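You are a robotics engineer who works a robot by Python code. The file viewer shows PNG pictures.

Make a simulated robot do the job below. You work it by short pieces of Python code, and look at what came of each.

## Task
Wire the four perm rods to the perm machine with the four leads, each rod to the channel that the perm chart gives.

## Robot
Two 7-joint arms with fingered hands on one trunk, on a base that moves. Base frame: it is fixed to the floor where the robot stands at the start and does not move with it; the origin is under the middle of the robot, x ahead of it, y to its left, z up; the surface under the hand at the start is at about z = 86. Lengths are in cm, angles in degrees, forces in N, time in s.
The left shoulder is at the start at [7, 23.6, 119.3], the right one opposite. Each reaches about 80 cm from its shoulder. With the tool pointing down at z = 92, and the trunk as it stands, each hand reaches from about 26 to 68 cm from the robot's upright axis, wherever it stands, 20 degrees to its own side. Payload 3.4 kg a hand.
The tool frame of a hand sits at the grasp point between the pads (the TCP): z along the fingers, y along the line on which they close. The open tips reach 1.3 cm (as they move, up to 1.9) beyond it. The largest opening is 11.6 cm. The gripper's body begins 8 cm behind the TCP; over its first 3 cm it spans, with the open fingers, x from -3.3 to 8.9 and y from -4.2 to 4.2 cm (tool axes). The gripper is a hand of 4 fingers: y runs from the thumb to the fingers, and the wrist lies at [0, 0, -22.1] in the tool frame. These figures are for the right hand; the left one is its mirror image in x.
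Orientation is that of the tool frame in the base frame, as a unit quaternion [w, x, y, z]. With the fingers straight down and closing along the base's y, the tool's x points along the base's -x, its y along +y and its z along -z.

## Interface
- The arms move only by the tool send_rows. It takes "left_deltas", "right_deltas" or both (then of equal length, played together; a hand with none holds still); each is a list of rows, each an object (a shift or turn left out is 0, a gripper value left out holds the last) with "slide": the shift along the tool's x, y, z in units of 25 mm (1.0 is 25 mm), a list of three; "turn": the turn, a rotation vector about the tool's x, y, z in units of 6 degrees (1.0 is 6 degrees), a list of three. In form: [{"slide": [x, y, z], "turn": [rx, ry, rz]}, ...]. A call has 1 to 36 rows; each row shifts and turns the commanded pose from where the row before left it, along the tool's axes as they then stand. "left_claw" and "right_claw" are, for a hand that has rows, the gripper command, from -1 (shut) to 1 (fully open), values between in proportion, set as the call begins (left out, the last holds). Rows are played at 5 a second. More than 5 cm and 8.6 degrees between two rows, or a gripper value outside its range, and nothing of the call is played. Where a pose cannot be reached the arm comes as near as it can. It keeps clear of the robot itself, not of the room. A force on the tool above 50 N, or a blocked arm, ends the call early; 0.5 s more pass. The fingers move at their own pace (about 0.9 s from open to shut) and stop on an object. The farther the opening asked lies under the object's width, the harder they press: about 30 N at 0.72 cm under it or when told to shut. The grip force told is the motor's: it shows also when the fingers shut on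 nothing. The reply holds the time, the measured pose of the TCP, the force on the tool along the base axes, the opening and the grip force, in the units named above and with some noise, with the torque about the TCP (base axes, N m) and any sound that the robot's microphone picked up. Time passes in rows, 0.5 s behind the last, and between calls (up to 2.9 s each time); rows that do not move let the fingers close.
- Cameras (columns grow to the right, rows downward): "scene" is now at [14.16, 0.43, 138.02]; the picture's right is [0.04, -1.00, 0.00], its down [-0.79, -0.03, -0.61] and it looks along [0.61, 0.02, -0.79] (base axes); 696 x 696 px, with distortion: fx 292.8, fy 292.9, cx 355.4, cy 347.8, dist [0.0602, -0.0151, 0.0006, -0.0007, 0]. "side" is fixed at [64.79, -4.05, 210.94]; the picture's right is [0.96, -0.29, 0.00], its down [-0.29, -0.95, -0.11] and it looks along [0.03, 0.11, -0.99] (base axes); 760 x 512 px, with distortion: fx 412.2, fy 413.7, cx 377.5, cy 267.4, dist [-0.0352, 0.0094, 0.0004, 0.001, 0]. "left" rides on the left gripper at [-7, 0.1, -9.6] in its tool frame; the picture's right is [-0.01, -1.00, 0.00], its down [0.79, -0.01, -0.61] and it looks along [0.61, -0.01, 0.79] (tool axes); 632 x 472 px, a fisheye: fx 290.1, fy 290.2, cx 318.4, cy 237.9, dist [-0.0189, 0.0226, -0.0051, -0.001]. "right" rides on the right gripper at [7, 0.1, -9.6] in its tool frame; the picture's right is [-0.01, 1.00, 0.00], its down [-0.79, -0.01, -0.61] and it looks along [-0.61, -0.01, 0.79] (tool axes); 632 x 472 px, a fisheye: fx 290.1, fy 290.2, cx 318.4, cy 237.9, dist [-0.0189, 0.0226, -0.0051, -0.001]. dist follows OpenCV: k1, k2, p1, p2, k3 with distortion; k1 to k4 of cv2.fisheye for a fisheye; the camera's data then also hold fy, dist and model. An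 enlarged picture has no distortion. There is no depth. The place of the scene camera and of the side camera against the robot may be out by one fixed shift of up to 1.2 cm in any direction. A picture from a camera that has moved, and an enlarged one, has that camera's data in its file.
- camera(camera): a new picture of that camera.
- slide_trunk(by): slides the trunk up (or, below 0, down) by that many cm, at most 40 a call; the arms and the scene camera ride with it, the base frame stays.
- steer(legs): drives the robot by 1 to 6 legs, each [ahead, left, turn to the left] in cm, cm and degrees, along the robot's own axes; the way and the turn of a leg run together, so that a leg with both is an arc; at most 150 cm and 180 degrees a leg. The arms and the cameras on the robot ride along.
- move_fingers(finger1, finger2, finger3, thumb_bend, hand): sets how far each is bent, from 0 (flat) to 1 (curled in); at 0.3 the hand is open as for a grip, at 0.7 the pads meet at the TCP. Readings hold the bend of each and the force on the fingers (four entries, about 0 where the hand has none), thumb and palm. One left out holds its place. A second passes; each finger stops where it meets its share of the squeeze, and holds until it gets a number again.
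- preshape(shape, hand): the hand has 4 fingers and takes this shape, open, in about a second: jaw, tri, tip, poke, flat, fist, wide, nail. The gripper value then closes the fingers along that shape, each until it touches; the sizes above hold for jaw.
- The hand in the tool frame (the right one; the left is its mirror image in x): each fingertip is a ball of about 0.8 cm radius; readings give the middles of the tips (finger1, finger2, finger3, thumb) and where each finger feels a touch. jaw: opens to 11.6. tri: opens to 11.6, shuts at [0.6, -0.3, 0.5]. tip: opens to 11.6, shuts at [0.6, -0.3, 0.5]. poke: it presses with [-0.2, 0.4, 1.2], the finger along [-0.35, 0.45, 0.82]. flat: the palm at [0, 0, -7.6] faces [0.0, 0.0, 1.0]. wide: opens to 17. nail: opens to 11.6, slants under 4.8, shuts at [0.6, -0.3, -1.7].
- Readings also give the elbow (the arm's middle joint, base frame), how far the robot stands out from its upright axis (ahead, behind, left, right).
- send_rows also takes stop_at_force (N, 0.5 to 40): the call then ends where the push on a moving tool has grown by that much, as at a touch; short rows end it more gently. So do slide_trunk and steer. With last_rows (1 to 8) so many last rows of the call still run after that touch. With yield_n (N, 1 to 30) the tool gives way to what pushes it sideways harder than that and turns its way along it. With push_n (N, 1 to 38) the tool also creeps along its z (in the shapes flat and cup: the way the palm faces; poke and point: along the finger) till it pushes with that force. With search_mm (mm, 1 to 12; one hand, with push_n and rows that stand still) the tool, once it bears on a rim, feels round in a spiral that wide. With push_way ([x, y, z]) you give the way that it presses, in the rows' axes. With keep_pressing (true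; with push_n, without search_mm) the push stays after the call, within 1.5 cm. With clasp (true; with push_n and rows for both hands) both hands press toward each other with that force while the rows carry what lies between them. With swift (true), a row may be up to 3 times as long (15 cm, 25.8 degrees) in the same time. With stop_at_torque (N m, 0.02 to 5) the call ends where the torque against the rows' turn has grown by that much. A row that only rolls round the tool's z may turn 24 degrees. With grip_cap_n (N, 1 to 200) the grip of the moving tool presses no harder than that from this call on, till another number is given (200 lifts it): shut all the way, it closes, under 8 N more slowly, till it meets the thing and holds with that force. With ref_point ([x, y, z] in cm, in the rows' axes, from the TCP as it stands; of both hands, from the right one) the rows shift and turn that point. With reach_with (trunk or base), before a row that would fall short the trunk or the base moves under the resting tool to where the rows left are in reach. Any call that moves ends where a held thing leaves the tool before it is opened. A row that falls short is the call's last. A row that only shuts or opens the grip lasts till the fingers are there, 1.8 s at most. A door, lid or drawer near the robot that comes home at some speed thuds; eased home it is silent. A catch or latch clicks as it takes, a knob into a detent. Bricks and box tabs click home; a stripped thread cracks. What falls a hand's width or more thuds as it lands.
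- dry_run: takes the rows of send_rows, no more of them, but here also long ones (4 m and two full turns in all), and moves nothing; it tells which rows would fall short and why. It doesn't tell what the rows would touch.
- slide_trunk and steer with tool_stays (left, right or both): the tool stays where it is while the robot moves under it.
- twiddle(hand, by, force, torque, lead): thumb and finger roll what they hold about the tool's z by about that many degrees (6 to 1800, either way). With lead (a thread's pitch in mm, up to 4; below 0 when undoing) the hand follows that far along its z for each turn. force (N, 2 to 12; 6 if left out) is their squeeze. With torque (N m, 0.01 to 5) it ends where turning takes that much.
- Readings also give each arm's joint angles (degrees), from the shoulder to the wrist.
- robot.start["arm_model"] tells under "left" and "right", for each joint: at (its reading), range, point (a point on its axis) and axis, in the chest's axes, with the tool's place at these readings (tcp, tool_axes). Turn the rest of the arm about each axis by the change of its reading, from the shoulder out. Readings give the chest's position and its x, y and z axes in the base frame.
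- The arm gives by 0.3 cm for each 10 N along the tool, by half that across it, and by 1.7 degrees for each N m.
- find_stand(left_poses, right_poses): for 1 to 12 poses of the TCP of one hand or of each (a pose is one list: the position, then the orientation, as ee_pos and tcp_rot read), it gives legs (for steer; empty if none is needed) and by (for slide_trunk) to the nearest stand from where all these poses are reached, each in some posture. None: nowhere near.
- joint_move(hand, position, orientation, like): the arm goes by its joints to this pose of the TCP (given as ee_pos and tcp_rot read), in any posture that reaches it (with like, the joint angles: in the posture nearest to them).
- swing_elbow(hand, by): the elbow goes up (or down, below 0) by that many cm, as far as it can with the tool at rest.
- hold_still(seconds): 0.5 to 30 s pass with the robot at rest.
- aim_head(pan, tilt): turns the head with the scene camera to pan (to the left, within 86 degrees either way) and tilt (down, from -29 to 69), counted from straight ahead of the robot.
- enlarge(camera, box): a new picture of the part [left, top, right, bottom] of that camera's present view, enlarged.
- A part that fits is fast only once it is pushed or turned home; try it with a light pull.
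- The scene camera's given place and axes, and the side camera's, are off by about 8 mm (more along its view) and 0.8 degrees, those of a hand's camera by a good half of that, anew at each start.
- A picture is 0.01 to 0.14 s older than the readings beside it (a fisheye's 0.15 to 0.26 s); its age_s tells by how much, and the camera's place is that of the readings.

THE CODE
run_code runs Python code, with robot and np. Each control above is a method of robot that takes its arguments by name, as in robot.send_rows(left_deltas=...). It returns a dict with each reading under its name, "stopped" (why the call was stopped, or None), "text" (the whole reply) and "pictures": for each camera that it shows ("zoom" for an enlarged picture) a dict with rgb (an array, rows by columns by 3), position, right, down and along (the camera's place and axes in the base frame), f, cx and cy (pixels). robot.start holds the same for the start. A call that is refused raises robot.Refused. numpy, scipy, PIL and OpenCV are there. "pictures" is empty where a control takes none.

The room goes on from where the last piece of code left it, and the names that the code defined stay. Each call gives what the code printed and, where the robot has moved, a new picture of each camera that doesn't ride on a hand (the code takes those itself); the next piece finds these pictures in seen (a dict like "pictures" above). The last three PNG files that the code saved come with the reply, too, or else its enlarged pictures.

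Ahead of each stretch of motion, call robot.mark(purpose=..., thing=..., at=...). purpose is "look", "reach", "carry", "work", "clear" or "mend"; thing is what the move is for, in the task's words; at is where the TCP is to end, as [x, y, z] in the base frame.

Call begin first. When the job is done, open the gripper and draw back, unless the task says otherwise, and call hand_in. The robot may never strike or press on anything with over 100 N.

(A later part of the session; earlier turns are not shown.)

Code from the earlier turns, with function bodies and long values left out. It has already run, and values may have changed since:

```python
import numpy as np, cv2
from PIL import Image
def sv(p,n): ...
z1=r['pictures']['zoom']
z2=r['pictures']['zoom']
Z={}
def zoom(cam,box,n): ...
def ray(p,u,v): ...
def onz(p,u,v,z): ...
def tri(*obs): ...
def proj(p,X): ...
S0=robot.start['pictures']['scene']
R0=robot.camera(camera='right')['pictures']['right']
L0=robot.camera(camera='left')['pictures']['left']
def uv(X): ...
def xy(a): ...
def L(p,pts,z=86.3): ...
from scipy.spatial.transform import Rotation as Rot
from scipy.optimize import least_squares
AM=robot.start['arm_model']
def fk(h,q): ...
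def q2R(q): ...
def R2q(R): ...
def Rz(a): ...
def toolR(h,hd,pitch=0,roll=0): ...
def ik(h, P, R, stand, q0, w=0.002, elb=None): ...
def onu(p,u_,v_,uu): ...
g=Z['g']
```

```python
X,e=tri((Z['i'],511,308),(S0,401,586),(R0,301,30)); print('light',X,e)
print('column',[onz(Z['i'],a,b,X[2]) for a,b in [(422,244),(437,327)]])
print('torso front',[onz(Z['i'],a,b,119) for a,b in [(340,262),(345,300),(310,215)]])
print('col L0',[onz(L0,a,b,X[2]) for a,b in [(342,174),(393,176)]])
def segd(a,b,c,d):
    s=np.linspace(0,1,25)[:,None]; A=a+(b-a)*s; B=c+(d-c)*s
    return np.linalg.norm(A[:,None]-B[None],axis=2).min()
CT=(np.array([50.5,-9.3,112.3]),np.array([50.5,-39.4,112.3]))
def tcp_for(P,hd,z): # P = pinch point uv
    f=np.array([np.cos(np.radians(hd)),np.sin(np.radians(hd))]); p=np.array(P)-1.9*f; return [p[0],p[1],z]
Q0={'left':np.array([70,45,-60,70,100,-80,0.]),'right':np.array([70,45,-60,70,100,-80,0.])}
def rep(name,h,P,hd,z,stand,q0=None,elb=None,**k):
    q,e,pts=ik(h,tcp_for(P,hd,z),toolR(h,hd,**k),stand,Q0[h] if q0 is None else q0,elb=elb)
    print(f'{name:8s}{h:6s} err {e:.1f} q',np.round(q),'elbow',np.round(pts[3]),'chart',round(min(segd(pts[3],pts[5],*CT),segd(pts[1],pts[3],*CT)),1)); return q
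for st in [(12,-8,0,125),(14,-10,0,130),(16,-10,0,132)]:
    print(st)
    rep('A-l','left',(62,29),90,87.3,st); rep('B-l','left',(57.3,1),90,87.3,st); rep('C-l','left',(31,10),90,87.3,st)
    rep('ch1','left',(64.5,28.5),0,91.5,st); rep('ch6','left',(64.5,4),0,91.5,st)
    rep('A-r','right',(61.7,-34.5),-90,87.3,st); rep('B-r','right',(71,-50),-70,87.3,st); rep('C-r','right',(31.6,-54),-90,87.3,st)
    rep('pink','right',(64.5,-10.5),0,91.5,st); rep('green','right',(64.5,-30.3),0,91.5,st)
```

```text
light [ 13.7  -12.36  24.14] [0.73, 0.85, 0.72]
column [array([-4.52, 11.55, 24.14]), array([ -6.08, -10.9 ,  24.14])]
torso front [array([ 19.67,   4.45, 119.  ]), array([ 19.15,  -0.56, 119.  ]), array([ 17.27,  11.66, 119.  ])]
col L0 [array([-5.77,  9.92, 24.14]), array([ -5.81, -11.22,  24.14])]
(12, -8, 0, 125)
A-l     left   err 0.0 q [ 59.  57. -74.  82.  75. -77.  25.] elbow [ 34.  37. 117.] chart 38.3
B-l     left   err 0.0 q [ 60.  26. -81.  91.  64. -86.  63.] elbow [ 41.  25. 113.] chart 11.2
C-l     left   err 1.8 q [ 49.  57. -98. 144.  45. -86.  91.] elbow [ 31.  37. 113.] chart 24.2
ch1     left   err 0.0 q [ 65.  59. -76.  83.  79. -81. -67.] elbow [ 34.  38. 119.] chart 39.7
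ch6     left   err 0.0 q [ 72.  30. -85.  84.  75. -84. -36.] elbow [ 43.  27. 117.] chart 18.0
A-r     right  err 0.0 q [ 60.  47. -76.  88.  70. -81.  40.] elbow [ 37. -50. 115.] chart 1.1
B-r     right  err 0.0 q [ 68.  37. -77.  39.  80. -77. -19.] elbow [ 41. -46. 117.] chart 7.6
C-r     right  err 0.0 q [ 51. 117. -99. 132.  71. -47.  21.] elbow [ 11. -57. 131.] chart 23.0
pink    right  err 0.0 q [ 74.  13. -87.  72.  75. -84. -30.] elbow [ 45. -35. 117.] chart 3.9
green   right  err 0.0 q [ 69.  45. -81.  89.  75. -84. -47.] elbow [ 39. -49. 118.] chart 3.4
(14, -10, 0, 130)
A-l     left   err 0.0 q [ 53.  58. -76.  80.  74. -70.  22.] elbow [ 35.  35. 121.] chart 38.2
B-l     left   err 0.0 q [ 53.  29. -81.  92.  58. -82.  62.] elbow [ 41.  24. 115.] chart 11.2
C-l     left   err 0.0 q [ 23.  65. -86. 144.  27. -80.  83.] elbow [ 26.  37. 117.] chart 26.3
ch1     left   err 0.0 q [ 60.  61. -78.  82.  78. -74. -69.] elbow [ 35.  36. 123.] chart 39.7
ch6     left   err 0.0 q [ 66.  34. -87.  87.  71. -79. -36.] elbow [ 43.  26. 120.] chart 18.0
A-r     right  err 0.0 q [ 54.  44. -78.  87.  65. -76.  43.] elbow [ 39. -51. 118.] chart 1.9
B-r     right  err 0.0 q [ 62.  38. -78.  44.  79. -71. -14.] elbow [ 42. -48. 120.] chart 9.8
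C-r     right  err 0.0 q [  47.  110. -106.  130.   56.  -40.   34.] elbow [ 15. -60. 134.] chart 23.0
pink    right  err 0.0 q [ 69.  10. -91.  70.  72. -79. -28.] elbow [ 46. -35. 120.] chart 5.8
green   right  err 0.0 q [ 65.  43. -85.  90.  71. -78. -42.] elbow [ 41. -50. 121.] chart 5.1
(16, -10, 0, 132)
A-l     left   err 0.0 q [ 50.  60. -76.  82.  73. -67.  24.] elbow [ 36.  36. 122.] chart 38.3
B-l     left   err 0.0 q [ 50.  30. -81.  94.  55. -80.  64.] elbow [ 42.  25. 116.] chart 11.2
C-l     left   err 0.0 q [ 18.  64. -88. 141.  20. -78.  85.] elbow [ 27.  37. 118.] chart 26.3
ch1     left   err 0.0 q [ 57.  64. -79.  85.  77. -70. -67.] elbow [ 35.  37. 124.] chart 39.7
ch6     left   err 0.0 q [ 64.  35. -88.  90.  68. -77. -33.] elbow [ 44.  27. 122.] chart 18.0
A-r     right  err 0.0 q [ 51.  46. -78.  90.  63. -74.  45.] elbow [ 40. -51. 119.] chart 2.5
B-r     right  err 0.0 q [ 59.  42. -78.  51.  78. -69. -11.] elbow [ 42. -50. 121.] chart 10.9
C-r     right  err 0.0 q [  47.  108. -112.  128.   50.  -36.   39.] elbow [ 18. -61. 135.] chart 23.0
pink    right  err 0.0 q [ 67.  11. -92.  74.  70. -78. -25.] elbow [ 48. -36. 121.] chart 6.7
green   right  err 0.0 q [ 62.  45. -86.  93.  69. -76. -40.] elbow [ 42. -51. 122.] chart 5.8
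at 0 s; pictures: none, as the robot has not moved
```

```python
def scan(name,h,P,hd,z,st,flip=True,**k):
    out=[]; q=Q0[h].copy()
    if not flip: q=np.array([70,45,-60,70,-80,80,0.])
    for el in [st[3]-18,st[3]-12,st[3]-6,st[3],st[3]+6]:
        q1,e,pts=ik(h,tcp_for(P,hd,z),toolR(h,hd,**k),st,q,elb=el)
        c=min(segd(pts[3],pts[5],*CT),segd(pts[1],pts[3],*CT))
        out.append(f'{pts[3][2]:.0f}:{c:4.1f}(j2 {q1[1]:.0f},j4 {q1[3]:.0f},j5 {q1[4]:.0f},j7 {q1[6]:.0f})'+('X' if e>0.3 else ''))
    print(f'{name:6s}{h[0]}',' '.join(out))
for st in [(18,-12,0,136),(20,-18,0,136),(20,-22,10,134)]:
    print(st)
    scan('A-l','left',(62,29),90,87.3,st); scan('B-l','left',(57.3,1),90,87.3,st); 
    scan('ch1','left',(64.5,28.5),0,91.5,st); scan('ch6','left',(64.5,4),0,91.5,st)
    scan('A-r','right',(61.7,-34.5),-90,87.3,st); scan('B-r','right',(74,-61),-75,87.3,st)
    scan('pink','right',(64.5,-10.5),0,91.5,st); scan('blue','right',(64.5,-17),0,91.5,st);scan('green','right',(64.5,-30.3),0,91.5,st)
```

```text
(18, -12, 0, 136)
A-l   l 118:37.6(j2 48,j4 79,j5 51,j7 12) 124:38.1(j2 59,j4 79,j5 69,j7 20) 130:38.2(j2 58,j4 79,j5 88,j7 23) 134:38.0(j2 49,j4 79,j5 107,j7 21) 134:38.0(j2 49,j4 79,j5 107,j7 21)
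B-l   l 118:11.2(j2 32,j4 93,j5 49,j7 62) 124:11.2(j2 32,j4 93,j5 62,j7 71) 130:11.2(j2 24,j4 93,j5 75,j7 78) 135:11.2(j2 11,j4 93,j5 89,j7 81) 135:11.2(j2 11,j4 93,j5 89,j7 81)
ch1   l 118:38.8(j2 47,j4 83,j5 50,j7 -81) 124:39.6(j2 61,j4 83,j5 67,j7 -73) 130:39.7(j2 65,j4 83,j5 83,j7 -69) 136:39.7(j2 55,j4 83,j5 104,j7 -70) 136:39.7(j2 54,j4 83,j5 106,j7 -71)
ch6   l 118:18.0(j2 34,j4 91,j5 50,j7 -42) 124:18.0(j2 38,j4 91,j5 64,j7 -34) 130:18.0(j2 35,j4 91,j5 78,j7 -29) 136:18.0(j2 24,j4 91,j5 95,j7 -27) 138:18.0(j2 19,j4 91,j5 103,j7 -29)
A-r   r 118: 2.0(j2 39,j4 88,j5 50,j7 43) 124: 4.9(j2 43,j4 88,j5 65,j7 52) 130: 7.5(j2 37,j4 88,j5 80,j7 58) 134: 9.0(j2 25,j4 88,j5 96,j7 59) 134: 9.0(j2 25,j4 88,j5 96,j7 59)
B-r   r 124:12.8(j2 28,j4 13,j5 60,j7 -35)X 124:12.7(j2 29,j4 11,j5 84,j7 -35)X 124:12.7(j2 26,j4 10,j5 50,j7 -37)X 125:13.3(j2 23,j4 7,j5 16,j7 -40)X 125:13.8(j2 23,j4 4,j5 8,j7 -40)X
pink  r 118: 4.4(j2 5,j4 70,j5 47,j7 -30) 124: 8.6(j2 7,j4 70,j5 69,j7 -22) 130:10.8(j2 1,j4 70,j5 91,j7 -19) 136:11.4(j2 -12,j4 70,j5 123,j7 -26) 136:11.4(j2 -13,j4 70,j5 125,j7 -26)
blue  r 118: 4.3(j2 18,j4 81,j5 49,j7 -32) 124: 8.3(j2 19,j4 81,j5 67,j7 -24) 130:10.7(j2 15,j4 81,j5 84,j7 -20) 136:11.5(j2 3,j4 81,j5 107,j7 -22) 137:11.6(j2 -2,j4 81,j5 116,j7 -25)
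green r 118: 3.8(j2 37,j4 92,j5 50,j7 -45) 124: 7.0(j2 42,j4 92,j5 64,j7 -36) 130: 9.6(j2 39,j4 92,j5 77,j7 -31) 136:11.2(j2 28,j4 92,j5 94,j7 -30) 138:11.4(j2 23,j4 92,j5 101,j7 -31)
(20, -18, 0, 136)
A-l   l 118:35.4(j2 49,j4 76,j5 51,j7 1) 124:36.4(j2 63,j4 76,j5 71,j7 9) 130:36.5(j2 65,j4 76,j5 90,j7 12) 134:36.4(j2 56,j4 76,j5 111,j7 9) 134:36.4(j2 56,j4 76,j5 111,j7 9)
B-l   l 118:11.2(j2 43,j4 102,j5 46,j7 56) 124:11.2(j2 44,j4 102,j5 58,j7 67) 130:11.2(j2 37,j4 101,j5 68,j7 76) 135:11.2(j2 24,j4 101,j5 77,j7 83) 135:11.2(j2 24,j4 102,j5 77,j7 83)
ch1   l 118:35.5(j2 48,j4 79,j5 49,j7 -91) 124:36.5(j2 64,j4 79,j5 68,j7 -83) 130:36.7(j2 70,j4 79,j5 85,j7 -79) 136:36.7(j2 61,j4 79,j5 108,j7 -82) 136:36.7(j2 61,j4 80,j5 108,j7 -82)
ch6   l 118:18.0(j2 43,j4 98,j5 49,j7 -48) 124:18.0(j2 50,j4 98,j5 62,j7 -39) 130:18.0(j2 48,j4 98,j5 74,j7 -33) 136:18.0(j2 37,j4 98,j5 87,j7 -30) 138:18.0(j2 32,j4 98,j5 93,j7 -30)
A-r   r 118: 4.2(j2 35,j4 90,j5 49,j7 54) 124: 6.6(j2 36,j4 90,j5 64,j7 63) 130: 8.6(j2 28,j4 90,j5 78,j7 69) 135: 9.8(j2 16,j4 90,j5 93,j7 71) 135: 9.8(j2 16,j4 90,j5 93,j7 71)
B-r   r 119:15.1(j2 25,j4 37,j5 32,j7 -25) 124:19.4(j2 37,j4 37,j5 86,j7 -16) 128:20.3(j2 30,j4 37,j5 143,j7 -23) 129:20.5(j2 30,j4 39,j5 142,j7 -23) 129:20.7(j2 31,j4 40,j5 141,j7 -22)
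pink  r 118: 4.7(j2 -6,j4 62,j5 43,j7 -27) 124: 9.1(j2 -4,j4 62,j5 70,j7 -18) 130:11.0(j2 -11,j4 62,j5 97,j7 -17) 135:11.3(j2 -22,j4 62,j5 129,j7 -24) 135:11.3(j2 -22,j4 62,j5 129,j7 -24)
blue  r 118: 4.7(j2 9,j4 76,j5 48,j7 -26) 124: 9.2(j2 10,j4 76,j5 68,j7 -18) 130:11.2(j2 4,j4 76,j5 87,j7 -14) 136:11.7(j2 -8,j4 76,j5 113,j7 -18) 137:11.7(j2 -12,j4 77,j5 121,j7 -21)
green r 118: 5.1(j2 32,j4 94,j5 49,j7 -35) 124: 8.2(j2 35,j4 94,j5 64,j7 -26) 130:10.6(j2 30,j4 94,j5 76,j7 -21) 136:11.7(j2 20,j4 94,j5 92,j7 -19) 138:11.9(j2 13,j4 94,j5 101,j7 -20)
(20, -22, 10, 134)
A-l   l 116:33.0(j2 39,j4 61,j5 47,j7 -9) 122:35.1(j2 50,j4 61,j5 74,j7 -1) 128:35.6(j2 49,j4 61,j5 101,j7 0) 131:35.1(j2 41,j4 61,j5 126,j7 -6) 131:35.1(j2 41,j4 62,j5 126,j7 -6)
B-l   l 116:11.2(j2 37,j4 97,j5 48,j7 46) 122:11.2(j2 39,j4 97,j5 61,j7 55) 128:11.2(j2 33,j4 97,j5 73,j7 62) 134:11.2(j2 20,j4 97,j5 88,j7 66) 134:11.2(j2 18,j4 97,j5 90,j7 66)
ch1   l 116:33.1(j2 38,j4 64,j5 42,j7 -102) 122:35.5(j2 52,j4 64,j5 68,j7 -93) 128:36.3(j2 55,j4 64,j5 92,j7 -90) 133:36.2(j2 44,j4 64,j5 124,j7 -96) 134:36.2(j2 44,j4 64,j5 124,j7 -96)
ch6   l 116:17.5(j2 34,j4 90,j5 49,j7 -57) 122:18.0(j2 40,j4 90,j5 65,j7 -49) 128:18.0(j2 39,j4 90,j5 79,j7 -45) 134:18.0(j2 30,j4 90,j5 95,j7 -44) 137:18.0(j2 22,j4 90,j5 107,j7 -46)
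A-r   r 116: 6.1(j2 42,j4 101,j5 47,j7 63) 122: 7.9(j2 45,j4 101,j5 59,j7 72) 128: 9.5(j2 40,j4 101,j5 70,j7 80) 134:10.6(j2 27,j4 101,j5 82,j7 86) 134:10.6(j2 25,j4 101,j5 84,j7 86)
B-r   r 116:20.9(j2 45,j4 66,j5 49,j7 -8) 122:23.8(j2 58,j4 66,j5 73,j7 -0) 128:25.2(j2 59,j4 66,j5 97,j7 1) 132:25.4(j2 50,j4 66,j5 122,j7 -4) 132:25.4(j2 50,j4 66,j5 122,j7 -4)
pink  r 116: 3.9(j2 1,j4 70,j5 44,j7 -19) 122: 9.8(j2 4,j4 70,j5 68,j7 -10) 128:11.7(j2 -0,j4 70,j5 89,j7 -7) 134:11.9(j2 -11,j4 70,j5 117,j7 -11) 135:11.8(j2 -17,j4 70,j5 130,j7 -16)
blue  r 116: 4.7(j2 16,j4 85,j5 49,j7 -17) 122:10.1(j2 18,j4 85,j5 66,j7 -9) 128:11.9(j2 14,j4 85,j5 81,j7 -5) 134:12.1(j2 4,j4 85,j5 100,j7 -5) 137:12.1(j2 -6,j4 85,j5 119,j7 -11)
green r 116: 6.5(j2 39,j4 104,j5 49,j7 -26) 122: 9.2(j2 44,j4 104,j5 61,j7 -17) 128:11.3(j2 41,j4 104,j5 72,j7 -11) 134:12.0(j2 32,j4 104,j5 83,j7 -7) 138:12.1(j2 22,j4 104,j5 93,j7 -6)
at 0 s; pictures: none, as the robot has not moved
```

```python
ST0=(0.2,0.0,-17,119.3)
qs=np.array(AM['left']['at'])
qA=rep('A-pre','left',(59,29),90,110,ST0)
rep('A-l','left',(62,29),90,87.3,ST0,q0=qA); rep('ch1','left',(64.5,28.5),0,91.5,ST0,q0=qA); rep('B-l','left',(57.3,1),90,87.3,ST0,q0=qA)
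rep('ch3','left',(64.5,18.5),0,91.5,ST0,q0=qA); rep('C-l','left',(31,10),90,87.3,ST0,q0=qA); rep('C-r','right',(31.6,-54),-90,87.3,ST0)
def jpath(h,qa,qb,st):
    C=np.array([st[0],st[1],st[3]]); Rc=Rz(st[2]); P=[]
    for s in np.linspace(0,1,11):
        p,r,pts=fk(h,qa+(qb-qa)*s); P.append(Rc@p+C)
    P=np.array(P); d=P[-1]-P[0]; d/=np.linalg.norm(d); 
    print(P.T.round(0), np.linalg.norm(np.cross(P-P[0],d),axis=1).round(0))
jpath('left',qs,qA,ST0)
r=robot.camera(camera='left'); print(r.keys(), r['text'])
for i in range(4): p=robot.camera(camera='left')['pictures']['left']; print(p['position'],p['along']*100)
```

```text
A-pre   left   err 0.0 q [  86.   65.  -61.   81.   84. -115.   31.] elbow [ 34.  39. 120.] chart 42.3
A-l     left   err 0.0 q [ 64.  61. -70.  73.  79. -83.  27.] elbow [ 34.  38. 113.] chart 38.3
ch1     left   err 0.0 q [ 70.  63. -71.  72.  81. -88. -65.] elbow [ 34.  39. 115.] chart 39.7
B-l     left   err 0.0 q [ 68.  28. -73.  73.  70. -90.  59.] elbow [ 39.  24. 111.] chart 11.2
ch3     left   err 0.0 q [ 72.  53. -72.  75.  79. -90. -53.] elbow [ 37.  35. 114.] chart 30.3
C-l     left   err 0.0 q [ 52.  61. -78. 144.  62. -91.  97.] elbow [ 32.  39. 110.] chart 26.3
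C-r     right  err 0.0 q [ 60.  73. -71.  95.  80. -81.   5.] elbow [  2. -52. 115.] chart 23.0
[[ 40.  37.  37.  41.  50.  61.  71.  76.  75.  69.  59.]
 [  8.  -0.  -6.  -9.  -6.  -0.   8.  15.  21.  25.  27.]
 [121. 124. 131. 141. 149. 151. 146. 136. 124. 115. 110.]] [ 0.  4. 10. 19. 30. 37. 38. 33. 22. 11.  0.]
dict_keys(['stopped', 'text', 'taken', 'pictures']) taken
[ 43.03  19.93 130.4 ] [-60.7   -0.7  -79.47]
[ 43.03  19.93 130.4 ] [-60.7   -0.7  -79.47]
[ 43.03  19.93 130.4 ] [-60.7   -0.7  -79.47]
[ 43.03  19.93 130.4 ] [-60.7   -0.7  -79.47]
at 0 s; pictures: none, as the robot has not moved
```

```python
state=dict(robot.start)
def upd(r,show=True):
    global state
    state={**state,**r}
    if show:
        print('t',r.get('clock'),'stopped:',r.get('stopped'))
    return r
RT=Rz(17.0)   # table->base
def pose(h): return uv(state[h+'_ee_pos']), RT.T@q2R(state[h+'_tcp_rot'])
def show(h):
    p,R=pose(h); f=R[:,0]*(1 if h=='left' else -1)
    print(h,'tcp',p,'hd %.1f pitch %.1f'%(np.degrees(np.arctan2(f[1],f[0])),np.degrees(np.arcsin(f[2]))),'z',R[:,2].round(3),'F',uv(state[h+'_wrist_force']),'w',state[h+'_width'],'grip',state[h+'_grip_force'],'q',np.round(state[h+'_joint angles']),'elbow',uv(state[h+'_elbow']).round(0))
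def stand():
    c=uv(state['chest position']); return (c[0],c[1],state['robot x, y, heading'][2]-17,c[2])
pre=np.array(tcp_for((58,28.5),90,119))
robot.mark(purpose='reach',thing='first lead, machine end',at=xy(pre).tolist())
upd(robot.slide_trunk(by=12)); print(stand()); show('left')
qA,e,_=ik('left',pre,toolR('left',90),stand(),Q0['left']); print(qA,e)
try:
    r=upd(robot.joint_move(hand='left',position=xy(pre).tolist(),orientation=R2q(RT@toolR('left',90)),like=qA.tolist())); print(r['text'])
except robot.Refused as ex: print('refused',ex)
show('left')
```

```text
t 1.9 stopped: None
(np.float64(0.2778764070226629), np.float64(0.019613832368391988), -16.9, np.float64(131.48))
left tcp [ 40.41   8.37 132.79] hd 163.0 pitch -0.1 z [ 0. -0. -1.] F [-0.57 -0.14 -0.1 ] w 11.59 grip 0.1 q [118.  53. -77. 111. -59. 115. -22.] elbow [ 35.  35. 141.]
[  80.86   68.05  -61.23   86.99   85.34 -110.15   34.15] 0.0007921506066240801
t 6.3 stopped: None
clock: 6.3
left_ee_pos: [47.83, 42.55, 118.85]
left_tcp_rot: [0.001, 0.593, 0.805, 0.0]
left_wrist_force: [-0.1, 0.9, 0.4]
left_wrist_torque: [0.0, 0.01, 0.0]
left_width: 11.6
left_grip_force: 0.1
left_shape: jaw
left_bend: [0.3, 0.3, 0.3, 0.3]
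left_finger forces: [0.0, 0.0, 0.1, 0.0, 0.0, 0.1]
left_fingertips: [[-1.91, 6.61, 0.5], [1.92, 6.63, 0.56], [1.88, -6.67, 0.55], [-1.99, -6.59, 0.46]]
left_joint angles: [79.0, 68.7, -59.3, 88.0, 84.9, -109.9, 34.5]
left_elbow: [19.61, 48.27, 131.01]
right_ee_pos: [27.93, -5.92, 139.56]
right_tcp_rot: [-0.001, 0.001, 1.0, -0.001]
right_wrist_force: [0.0, 0.1, 1.0]
right_wrist_torque: [0.01, 0.01, 0.0]
right_width: 11.57
right_grip_force: 0.0
right_shape: jaw
right_bend: [0.3, 0.3, 0.3, 0.3]
right_finger forces: [0.0, 0.0, 0.0, 0.0, 0.0, 0.0]
right_fingertips: [[1.95, 6.6, 0.48], [-1.93, 6.61, 0.46], [-1.89, -6.59, 0.49], [1.96, -6.63, 0.52]]
right_joint angles: [146.8, 29.2, -91.5, 103.5, -34.9, 102.3, 170.0]
right_elbow: [20.87, -34.53, 152.91]
trunk travel left (down, up): [-82.1, 11.9]
robot x, y, heading: [0.08, 0.14, 0.1]
stands out: [55.8, 26.3, 54.8, 40.0]
chest position: [0.09, 0.14, 131.84]
chest axes: [[1.0, 0.0, -0.002], [0.0, 1.0, -0.0012], [0.002, 0.0012, 1.0]]
head pan, tilt: [2.3, 52.0]
left tcp [ 58.18  26.71 118.85] hd 90.2 pitch -0.1 z [ 0. -0. -1.] F [0.17 0.89 0.4 ] w 11.6 grip 0.1 q [  79.   69.  -59.   88.   85. -110.   34.] elbow [ 33.  40. 131.]
at 6 s; pictures: scene, side
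```

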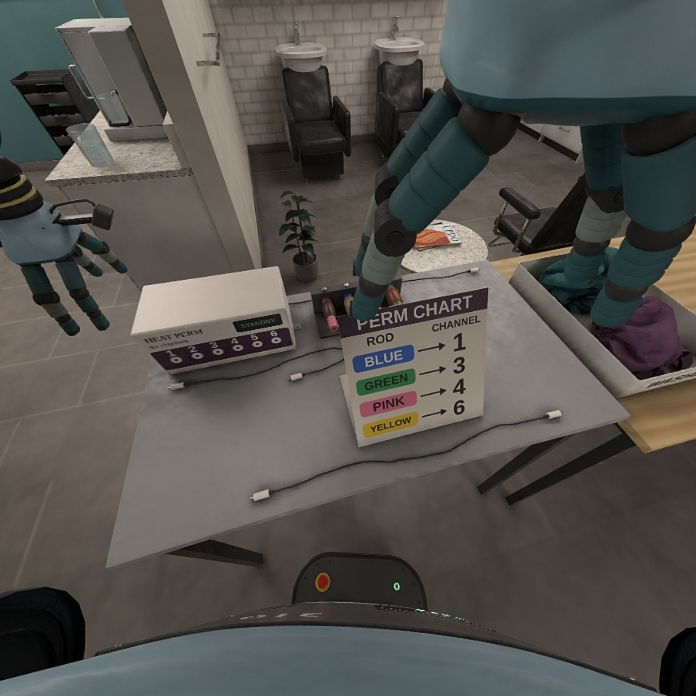

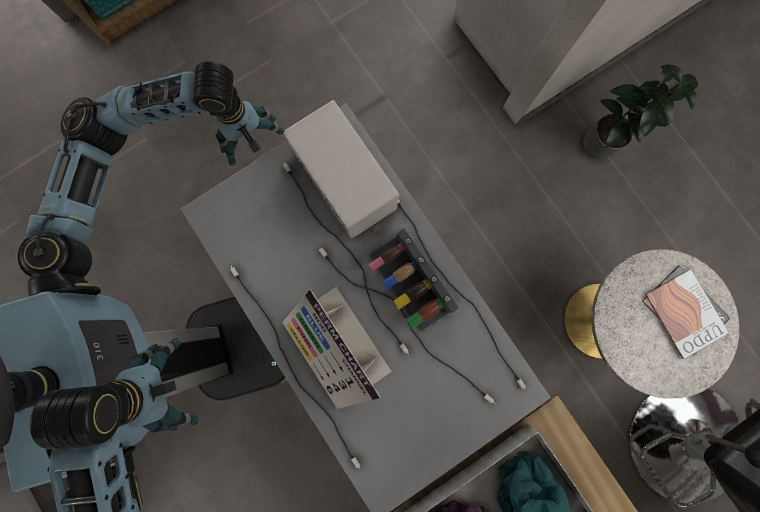

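```python
def cam(h,n=None):
    p=robot.camera(camera=h)['pictures'][h]
    if n: sv(p,n+'.png'); Z[n]=p
    return p
def zat(c,X,half,n):
    p=cam(c); u_,v_=proj(p,xy(X)); H,Wd=p['rgb'].shape[:2]
    box=[int(max(0,u_-half)),int(max(0,v_-half)),int(min(Wd,u_+half)),int(min(H,v_+half))]
    z=zoom(c,box,n); z['tcp']={h:pose(h) for h in ['left','right']}; return z
cam('left','L1')
zat('left',(62,29.5,86.7),40,'L1a')
zat('left',(66.5,16,91),70,'L1b')
```

```text
at 6 s; pictures: L1.png, L1a.png, L1b.png
```

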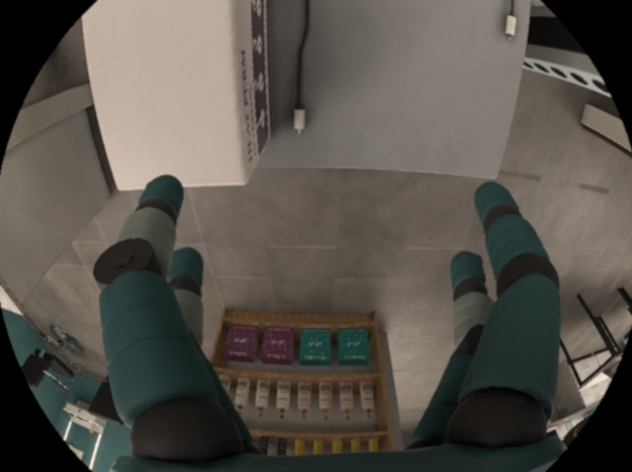

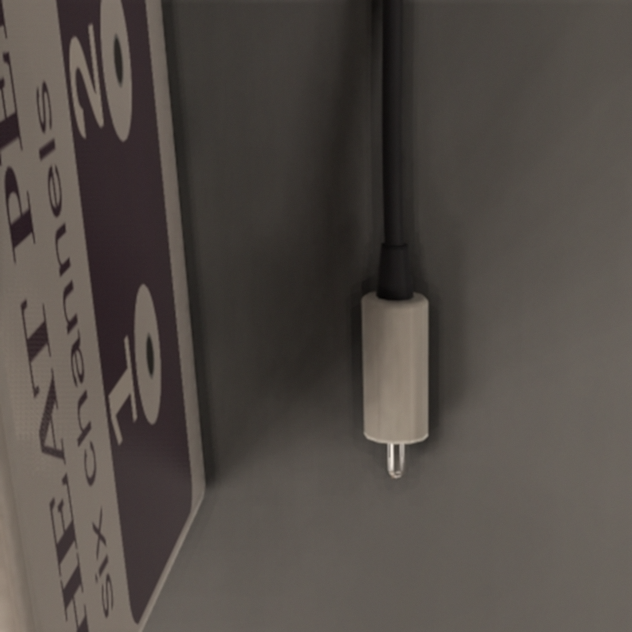

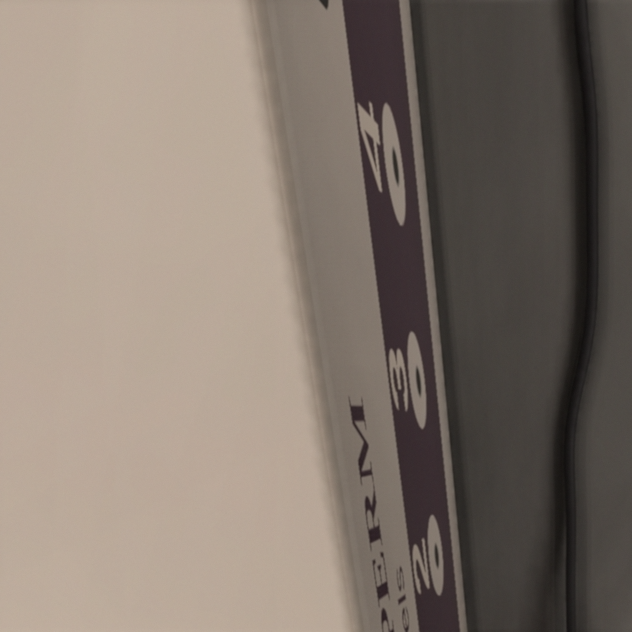

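```python
z=Z['L1a']
for n,(a,b) in dict(rear=(395,297),front=(396,438),pin=(396,478),l=(362,370),r=(429,370)).items(): print(n,uv(onz(z,a,b,86.7)))
print('ch1',uv(onz(z,151,354,91)),'ch2',uv(onz(z,119,62,91)),'base',uv(onz(z,205,490,86)),uv(onz(z,160,0,86)))
z=Z['L1b']
for a,b in [(437,555),(417,380),(395,164)]: print(uv(onz(z,a,b,91)))
from scipy.spatial.transform import Slerp
def path(p0,R0,wps,step=3.5,dang=7.0,n=None,blend=True):
    # wps: list of (P,R); returns list of poses, eased, corners rounded
    Ps=[np.array(p0,float)]+[np.array(w[0],float) for w in wps]; Rs=[R0]+[w[1] for w in wps]
    cost=[max(np.linalg.norm(Ps[i+1]-Ps[i])/step,np.degrees(Rot.from_matrix(Rs[i].T@Rs[i+1]).magnitude())/dang,1e-3) for i in range(len(wps))]
    T=np.r_[0,np.cumsum(cost)]
    if n is None: n=int(np.ceil(T[-1]))+2
    w=np.ones(n)
    if n>=5: w[0]=0.45;w[-1]=0.3;w[-2]=0.7;w[1]=0.85
    s=np.cumsum(w)/w.sum()*T[-1]; s[-1]=T[-1]; s=np.minimum(s,T[-1])
    sl=Slerp(T,Rot.from_matrix(np.array(Rs))); P=np.array([np.interp(s,T,np.array(Ps)[:,k]) for k in range(3)]).T
    if blend and len(wps)>1 and n>3:
        Q=np.vstack([Ps[0],P]); P[:-1]=0.25*Q[:-2]+0.5*Q[1:-1]+0.25*Q[2:]
    return list(zip(P,sl(s).as_matrix()))
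def rows(p0,R0,poses):
    out=[];p,R=np.array(p0),R0
    for P,Rn in poses:
        out.append({'slide':(R.T@(P-p)/2.5).tolist(),'turn':(Rot.from_matrix(R.T@Rn).as_rotvec(degrees=True)/6).tolist()}); p,R=P,Rn
    return out
def claw(w): return float(np.clip(2*w/11.6-1,-1,1))
def mk(h,wps,**k):
    p,R=pose(h); return rows(p,R,path(p,R,wps,**k))
def go(h,wps,w=None,step=3.5,dang=7.0,n=None,dry=False,extra=0,**kw):
    rw=mk(h,wps,step=step,dang=dang,n=n)+[{}]*extra
    a={h+'_deltas':rw}
    if dry: r=robot.dry_run(**a); print(len(rw),r['text']); return r
    if w is not None: a[h+'_claw']=claw(w)
    r=upd(robot.send_rows(**a,**kw)); show(h)
    ex=[l for l in r['text'].split('\n') if not l.startswith(('left_','right_','clock','trunk t','robot x','stands','chest','head pan'))]
    if ex: print(ex)
    return r
go('left',[(tcp_for((60.5,29),90,96),toolR('left',90))],dry=True)
```

```text
rear [60.65 28.51 86.7 ]
front [60.71 31.42 86.7 ]
pin [60.73 32.29 86.7 ]
l [61.41 29.99 86.7 ]
r [59.94 29.97 86.7 ]
ch1 [65.17 28.69 91.  ] ch2 [65.2  23.79 91.  ] base [65.2  32.83 86.  ] [65.21 23.26 86.  ]
[65.19 23.73 91.  ]
[65.25 18.76 91.  ]
[65.22 13.77 91.  ]
9 every row is in reach
left fingertips at the last pose, as now bent (base frame): [[56.6, 43.6, 95.6], [55.5, 47.2, 95.6], [42.9, 43.4, 95.7], [44.0, 39.8, 95.7]]
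at 6 s; pictures: scene, side
```

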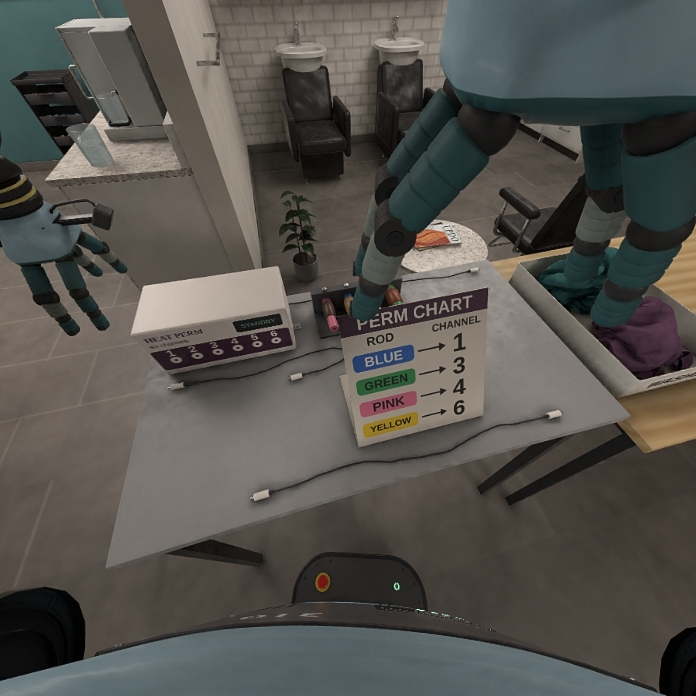

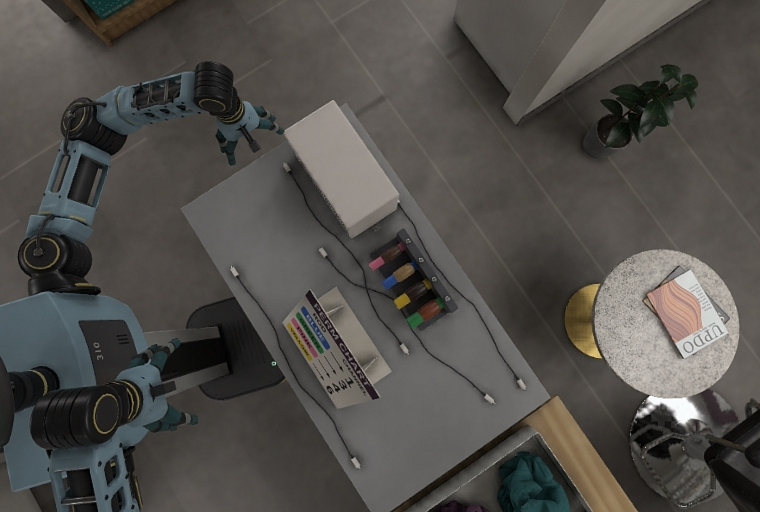

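```python
t=tcp_for((59.3,29.3),90,96)
robot.mark(purpose='reach',thing='first lead, machine end',at=xy(t).tolist())
r=go('left',[(t,toolR('left',90))],w=2.8)
print(state['left_fingertips'],state['left_bend'])
cam('left','L2'); zat('left',(60.7,30,86.7),70,'L2a'); zat('scene',(59.3,27.4,99),50,'S2')
```

```text
t 9.4 stopped: None
left tcp [59.04 27.31 96.17] hd 89.7 pitch -0.1 z [-0. -0. -1.] F [-0.18 -0.26  0.9 ] w 2.79 grip 0.0 q [ 58.  67. -70.  82.  79. -79.  31.] elbow [ 32.  40. 125.]
["left joints allow a turn about the tool's z of: [200.0, -140.0]"]
[[-1.88, 2.11, 0.37], [1.86, 2.04, 0.38], [1.87, -2.2, 0.35], [-1.84, -2.2, 0.48]] [0.61, 0.61, 0.61, 0.6]
at 9 s; pictures: scene, side, L2.png, L2a.png, S2.png
```

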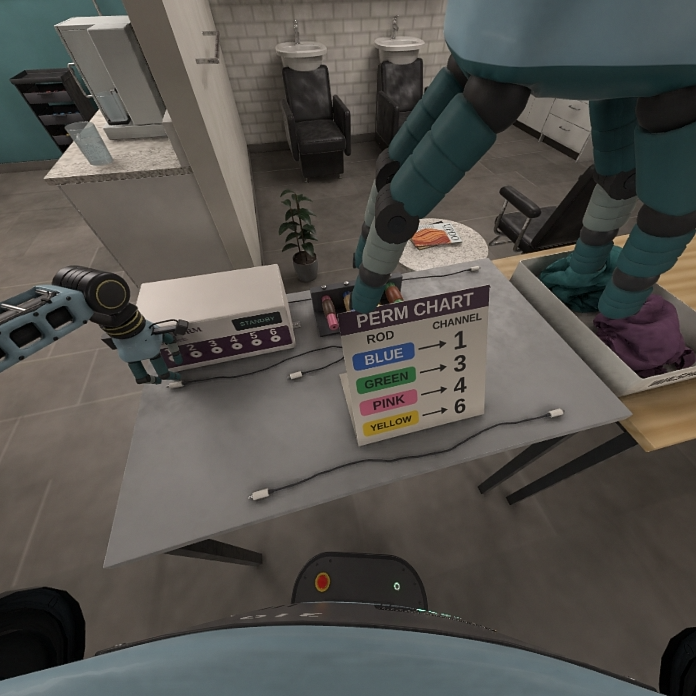

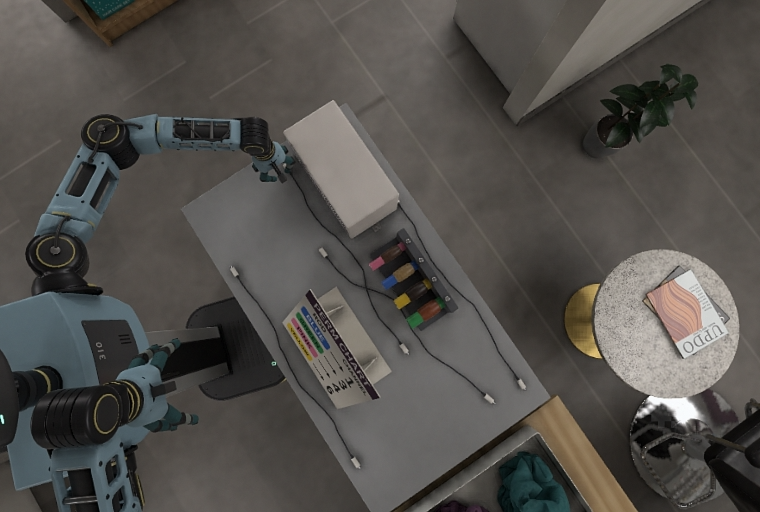

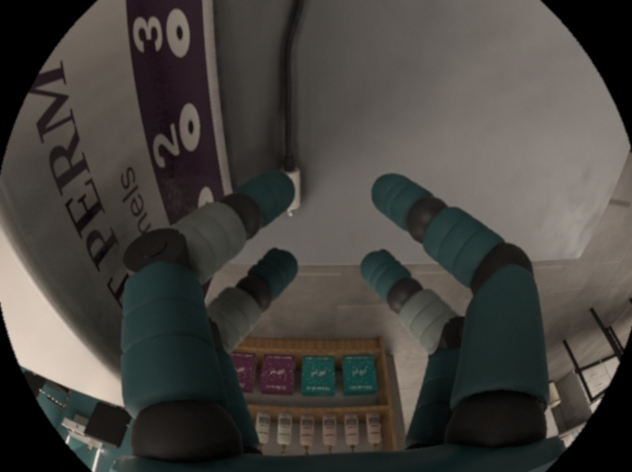

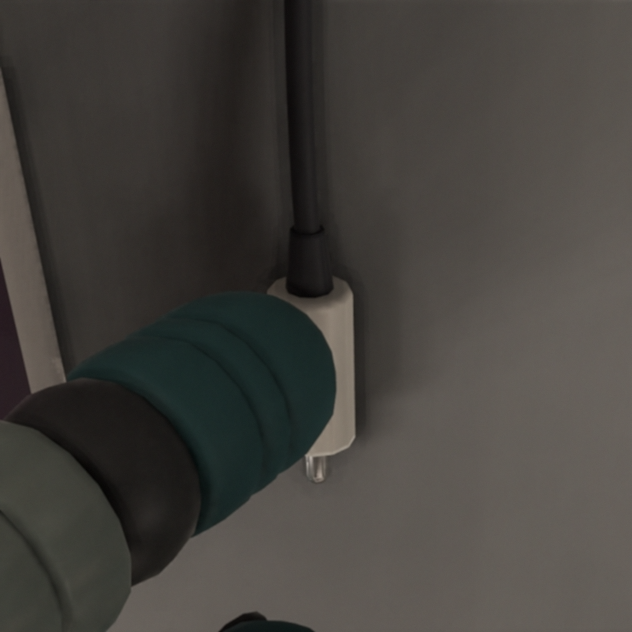

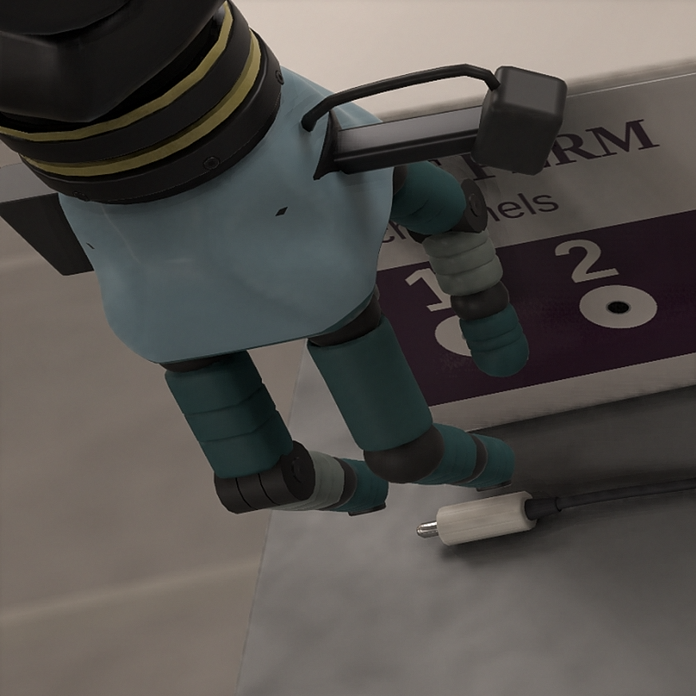

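```python
def ray_tool(p,h,a,b,ps=None):
    P,R=pose(h) if ps is None else ps
    o,d=ray(p,a,b); return R.T@(uv(o)-P),R.T@uv(d)
def on_tool(p,h,a,b,ax,val,ps=None):
    o,d=ray_tool(p,h,a,b,ps); return o+d*(val-o[ax])/d[ax]
p=Z['L2']
for n,(a,b) in dict(tipL=(273,192),tipR=(393,195),dipL=(238,213),dipR=(427,219),pipL=(158,255),pipR=(500,268),outL=(124,255),outL2=(122,330),outR=(533,270),baseL=(188,432),baseR=(497,420),midL_out=(195,208),midR_out=(470,212)).items(): print(n,on_tool(p,'left',a,b,0,-1.88))
for n,(a,b) in dict(ftipL=(281,265),ftipR=(377,266)).items(): print(n,on_tool(p,'left',a,b,0,1.87))
z=Z['L2a']
for n,(a,b) in dict(rear=(310,292),pin=(316,482),r=(355,370)).items(): print(n,uv(onz(z,a,b,86.7)))
print('pin tri',[uv(x) if i==0 else x for i,x in enumerate(tri((Z['L1a'],396,476),(z,316,480)))])
print('ch2 tri',[uv(x) if i==0 else x for i,x in enumerate(tri((Z['L1a'],119,62),(p,190,127)))])
print('ch2',uv(onz(p,190,127,91)),'ch3',uv(onz(p,179,33,91)))
zat('left',(65.3,21,91),70,'L2b');
P,R=pose('left'); zat('left',P+R@np.array([0,0,0.4]),90,'L2c');
```

```text
tipL [-1.88  1.58 -0.56]
tipR [-1.88 -2.76 -0.66]
dipL [-1.88  2.55 -1.96]
dipR [-1.88 -3.6  -2.2 ]
pipL [-1.88  4.55 -4.11]
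pipR [-1.88 -5.23 -4.6 ]
outL [-1.88  5.82 -4.17]
outL2 [-1.88  4.43 -6.77]
outR [-1.88 -6.49 -4.76]
baseL [-1.88  2.16 -8.7 ]
baseR [-1.88 -3.32 -8.68]
midL_out [-1.88  4.24 -1.59]
midR_out [-1.88 -5.53 -1.65]
ftipL [ 1.87  1.56 -0.35]
ftipR [ 1.87 -2.7  -0.39]
rear [61.02 29.07 86.7 ]
pin [61.13 32.97 86.7 ]
r [60.3  30.57 86.7 ]
pin tri [array([60.75, 31.61, 88.77]), [0.15, 0.15]]
ch2 tri [array([64.63, 23.46, 94.  ]), [0.0, 0.0]]
ch2 [66.04 24.2  91.  ] ch3 [66.02 18.88 91.  ]
at 9 s; pictures: L2b.png, L2c.png
```

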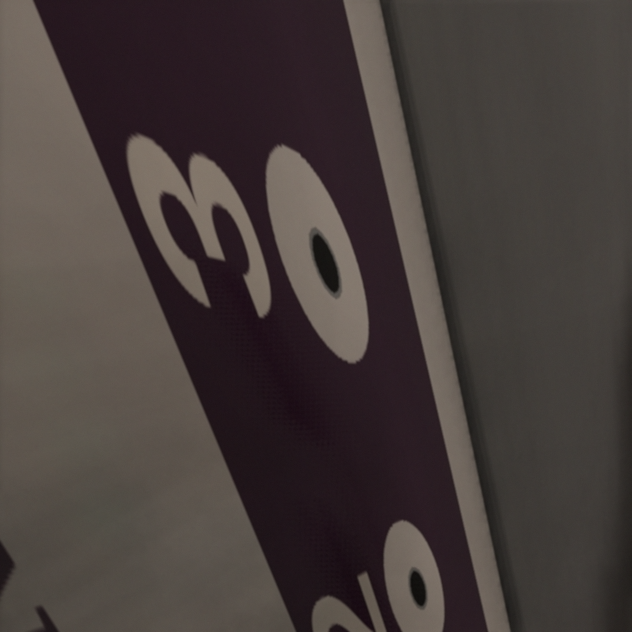

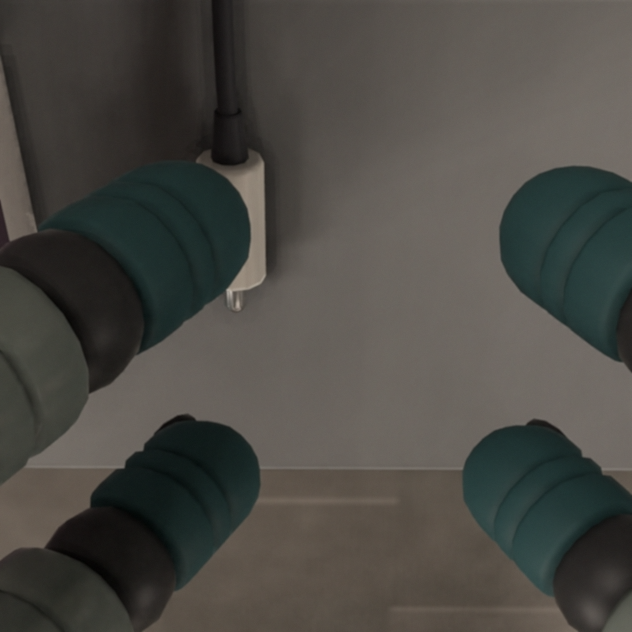

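```python
def tipfit(z,h,seeds,ps=None,draw=None):
    # seeds: (cx,cy,r,ang0,ang1) px ; returns unit dirs in tool frame + angular radius
    im=z['rgb'].astype(float); teal=(im[...,1]-im[...,0])/(im.sum(2)/3+8)
    teal=cv2.GaussianBlur(teal,(0,0),1.2); out=[]; vis=z['rgb'].copy()
    for cx,cy,r,a0,a1 in seeds:
        pts=[]
        for a in np.radians(np.linspace(a0,a1,25)):
            rr=np.linspace(r*0.6,r*1.4,120); xs=(cx+rr*np.cos(a)).astype(np.float32); ys=(cy+rr*np.sin(a)).astype(np.float32)
            pr=cv2.remap(teal.astype(np.float32),xs[None],ys[None],cv2.INTER_LINEAR)[0]
            thr=(np.median(pr[:15])+np.median(pr[-15:]))/2; k=np.argmax(pr<thr); pts.append((xs[k],ys[k]))
        D=np.array([ray_tool(z,h,a,b,ps)[1] for a,b in pts]); c=np.linalg.lstsq(D,np.ones(len(D)),rcond=None)[0]
        d=c/np.linalg.norm(c); ang=np.arccos(D@d); out.append((d,ang.mean(),ang.std()))
        for a,b in pts: cv2.circle(vis,(int(a),int(b)),1,(255,0,0),-1)
    if draw: Image.fromarray(vis).save(draw)
    return out
tf=tipfit(Z['L2c'],'left',[(185,230,66,-80,50),(568,236,66,130,260),(208,472,52,-70,50),(516,476,52,130,250)],draw='a.png')
ft=np.array(state['left_fingertips']); print(ft)
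o=ray_tool(Z['L2c'],'left',0,0)[0]; print(o)
for (d,a,s),T in zip(tf,[ft[0],ft[3],ft[1],ft[2]]): print(d,'dist if r=.8',0.8/np.sin(a),s,'centre at known dist',o+d*np.linalg.norm(T-o),T)
```

```text
[[-1.88  2.11  0.37]
 [ 1.86  2.04  0.38]
 [ 1.87 -2.2   0.35]
 [-1.84 -2.2   0.48]]
[-6.82 -0.01 -9.7 ]
[0.47 0.15 0.87] dist if r=.8 10.916982019438818 0.0003196049003117384 centre at known dist [-1.45  1.68  0.23] [-1.88  2.11  0.37]
[ 0.46 -0.26  0.85] dist if r=.8 11.13464017812619 0.0003891659752302847 centre at known dist [-1.49 -2.96  0.1 ] [-1.84 -2.2   0.48]
[0.68 0.12 0.72] dist if r=.8 13.052799177441335 0.0002389671252524193 centre at known dist [ 2.36  1.66 -0.  ] [1.86 2.04 0.38]
[ 0.67 -0.21  0.71] dist if r=.8 13.260081462024868 0.00029461355778292997 centre at known dist [ 2.25 -2.84 -0.16] [ 1.87 -2.2   0.35]
at 9 s; pictures: a.png
```

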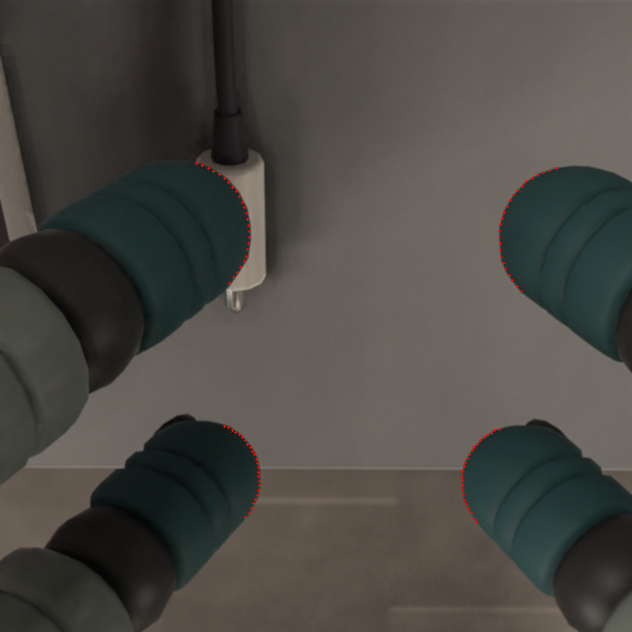

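```python
def camR(p): return np.c_[p['right'],p['down'],p['along']]
def orth(R): u_,s,vt=np.linalg.svd(R); return u_@vt
for nm,p,P,R in [('L0',L0,np.array([36.13,19.75,120.74]),q2R([0.001,0,1,-0.001])),('L1',Z['L1'],np.array([47.83,42.55,118.85]),q2R([0.001,0.593,0.805,0])),('L2',Z['L2'],np.array(state['left_ee_pos']),q2R(state['left_tcp_rot']))]:
    print(nm,R.T@(p['position']-P),(R.T@camR(p)).T.ravel()*100)
print(np.abs(camR(Z['L2'])-camR(Z['L2c'])).max())
print(state['left_ee_pos'],state['left_tcp_rot'])
```

```text
L0 [-6.92  0.16 -9.65] [ -1.21 -99.99   0.25  79.35  -1.11 -60.86  60.86  -0.54  79.35]
L1 [-7.01 -0.15 -9.61] [  -0.81 -100.     -0.02   79.44   -0.63  -60.74   60.74   -0.5    79.44]
L2 [-6.82 -0.01 -9.7 ] [  -0.93 -100.     -0.04   79.38   -0.71  -60.81   60.81   -0.59   79.38]
0.0
[48.48, 43.38, 96.17] [0.0, 0.597, 0.802, -0.001]
at 9 s; pictures: none, as the robot has not moved
```

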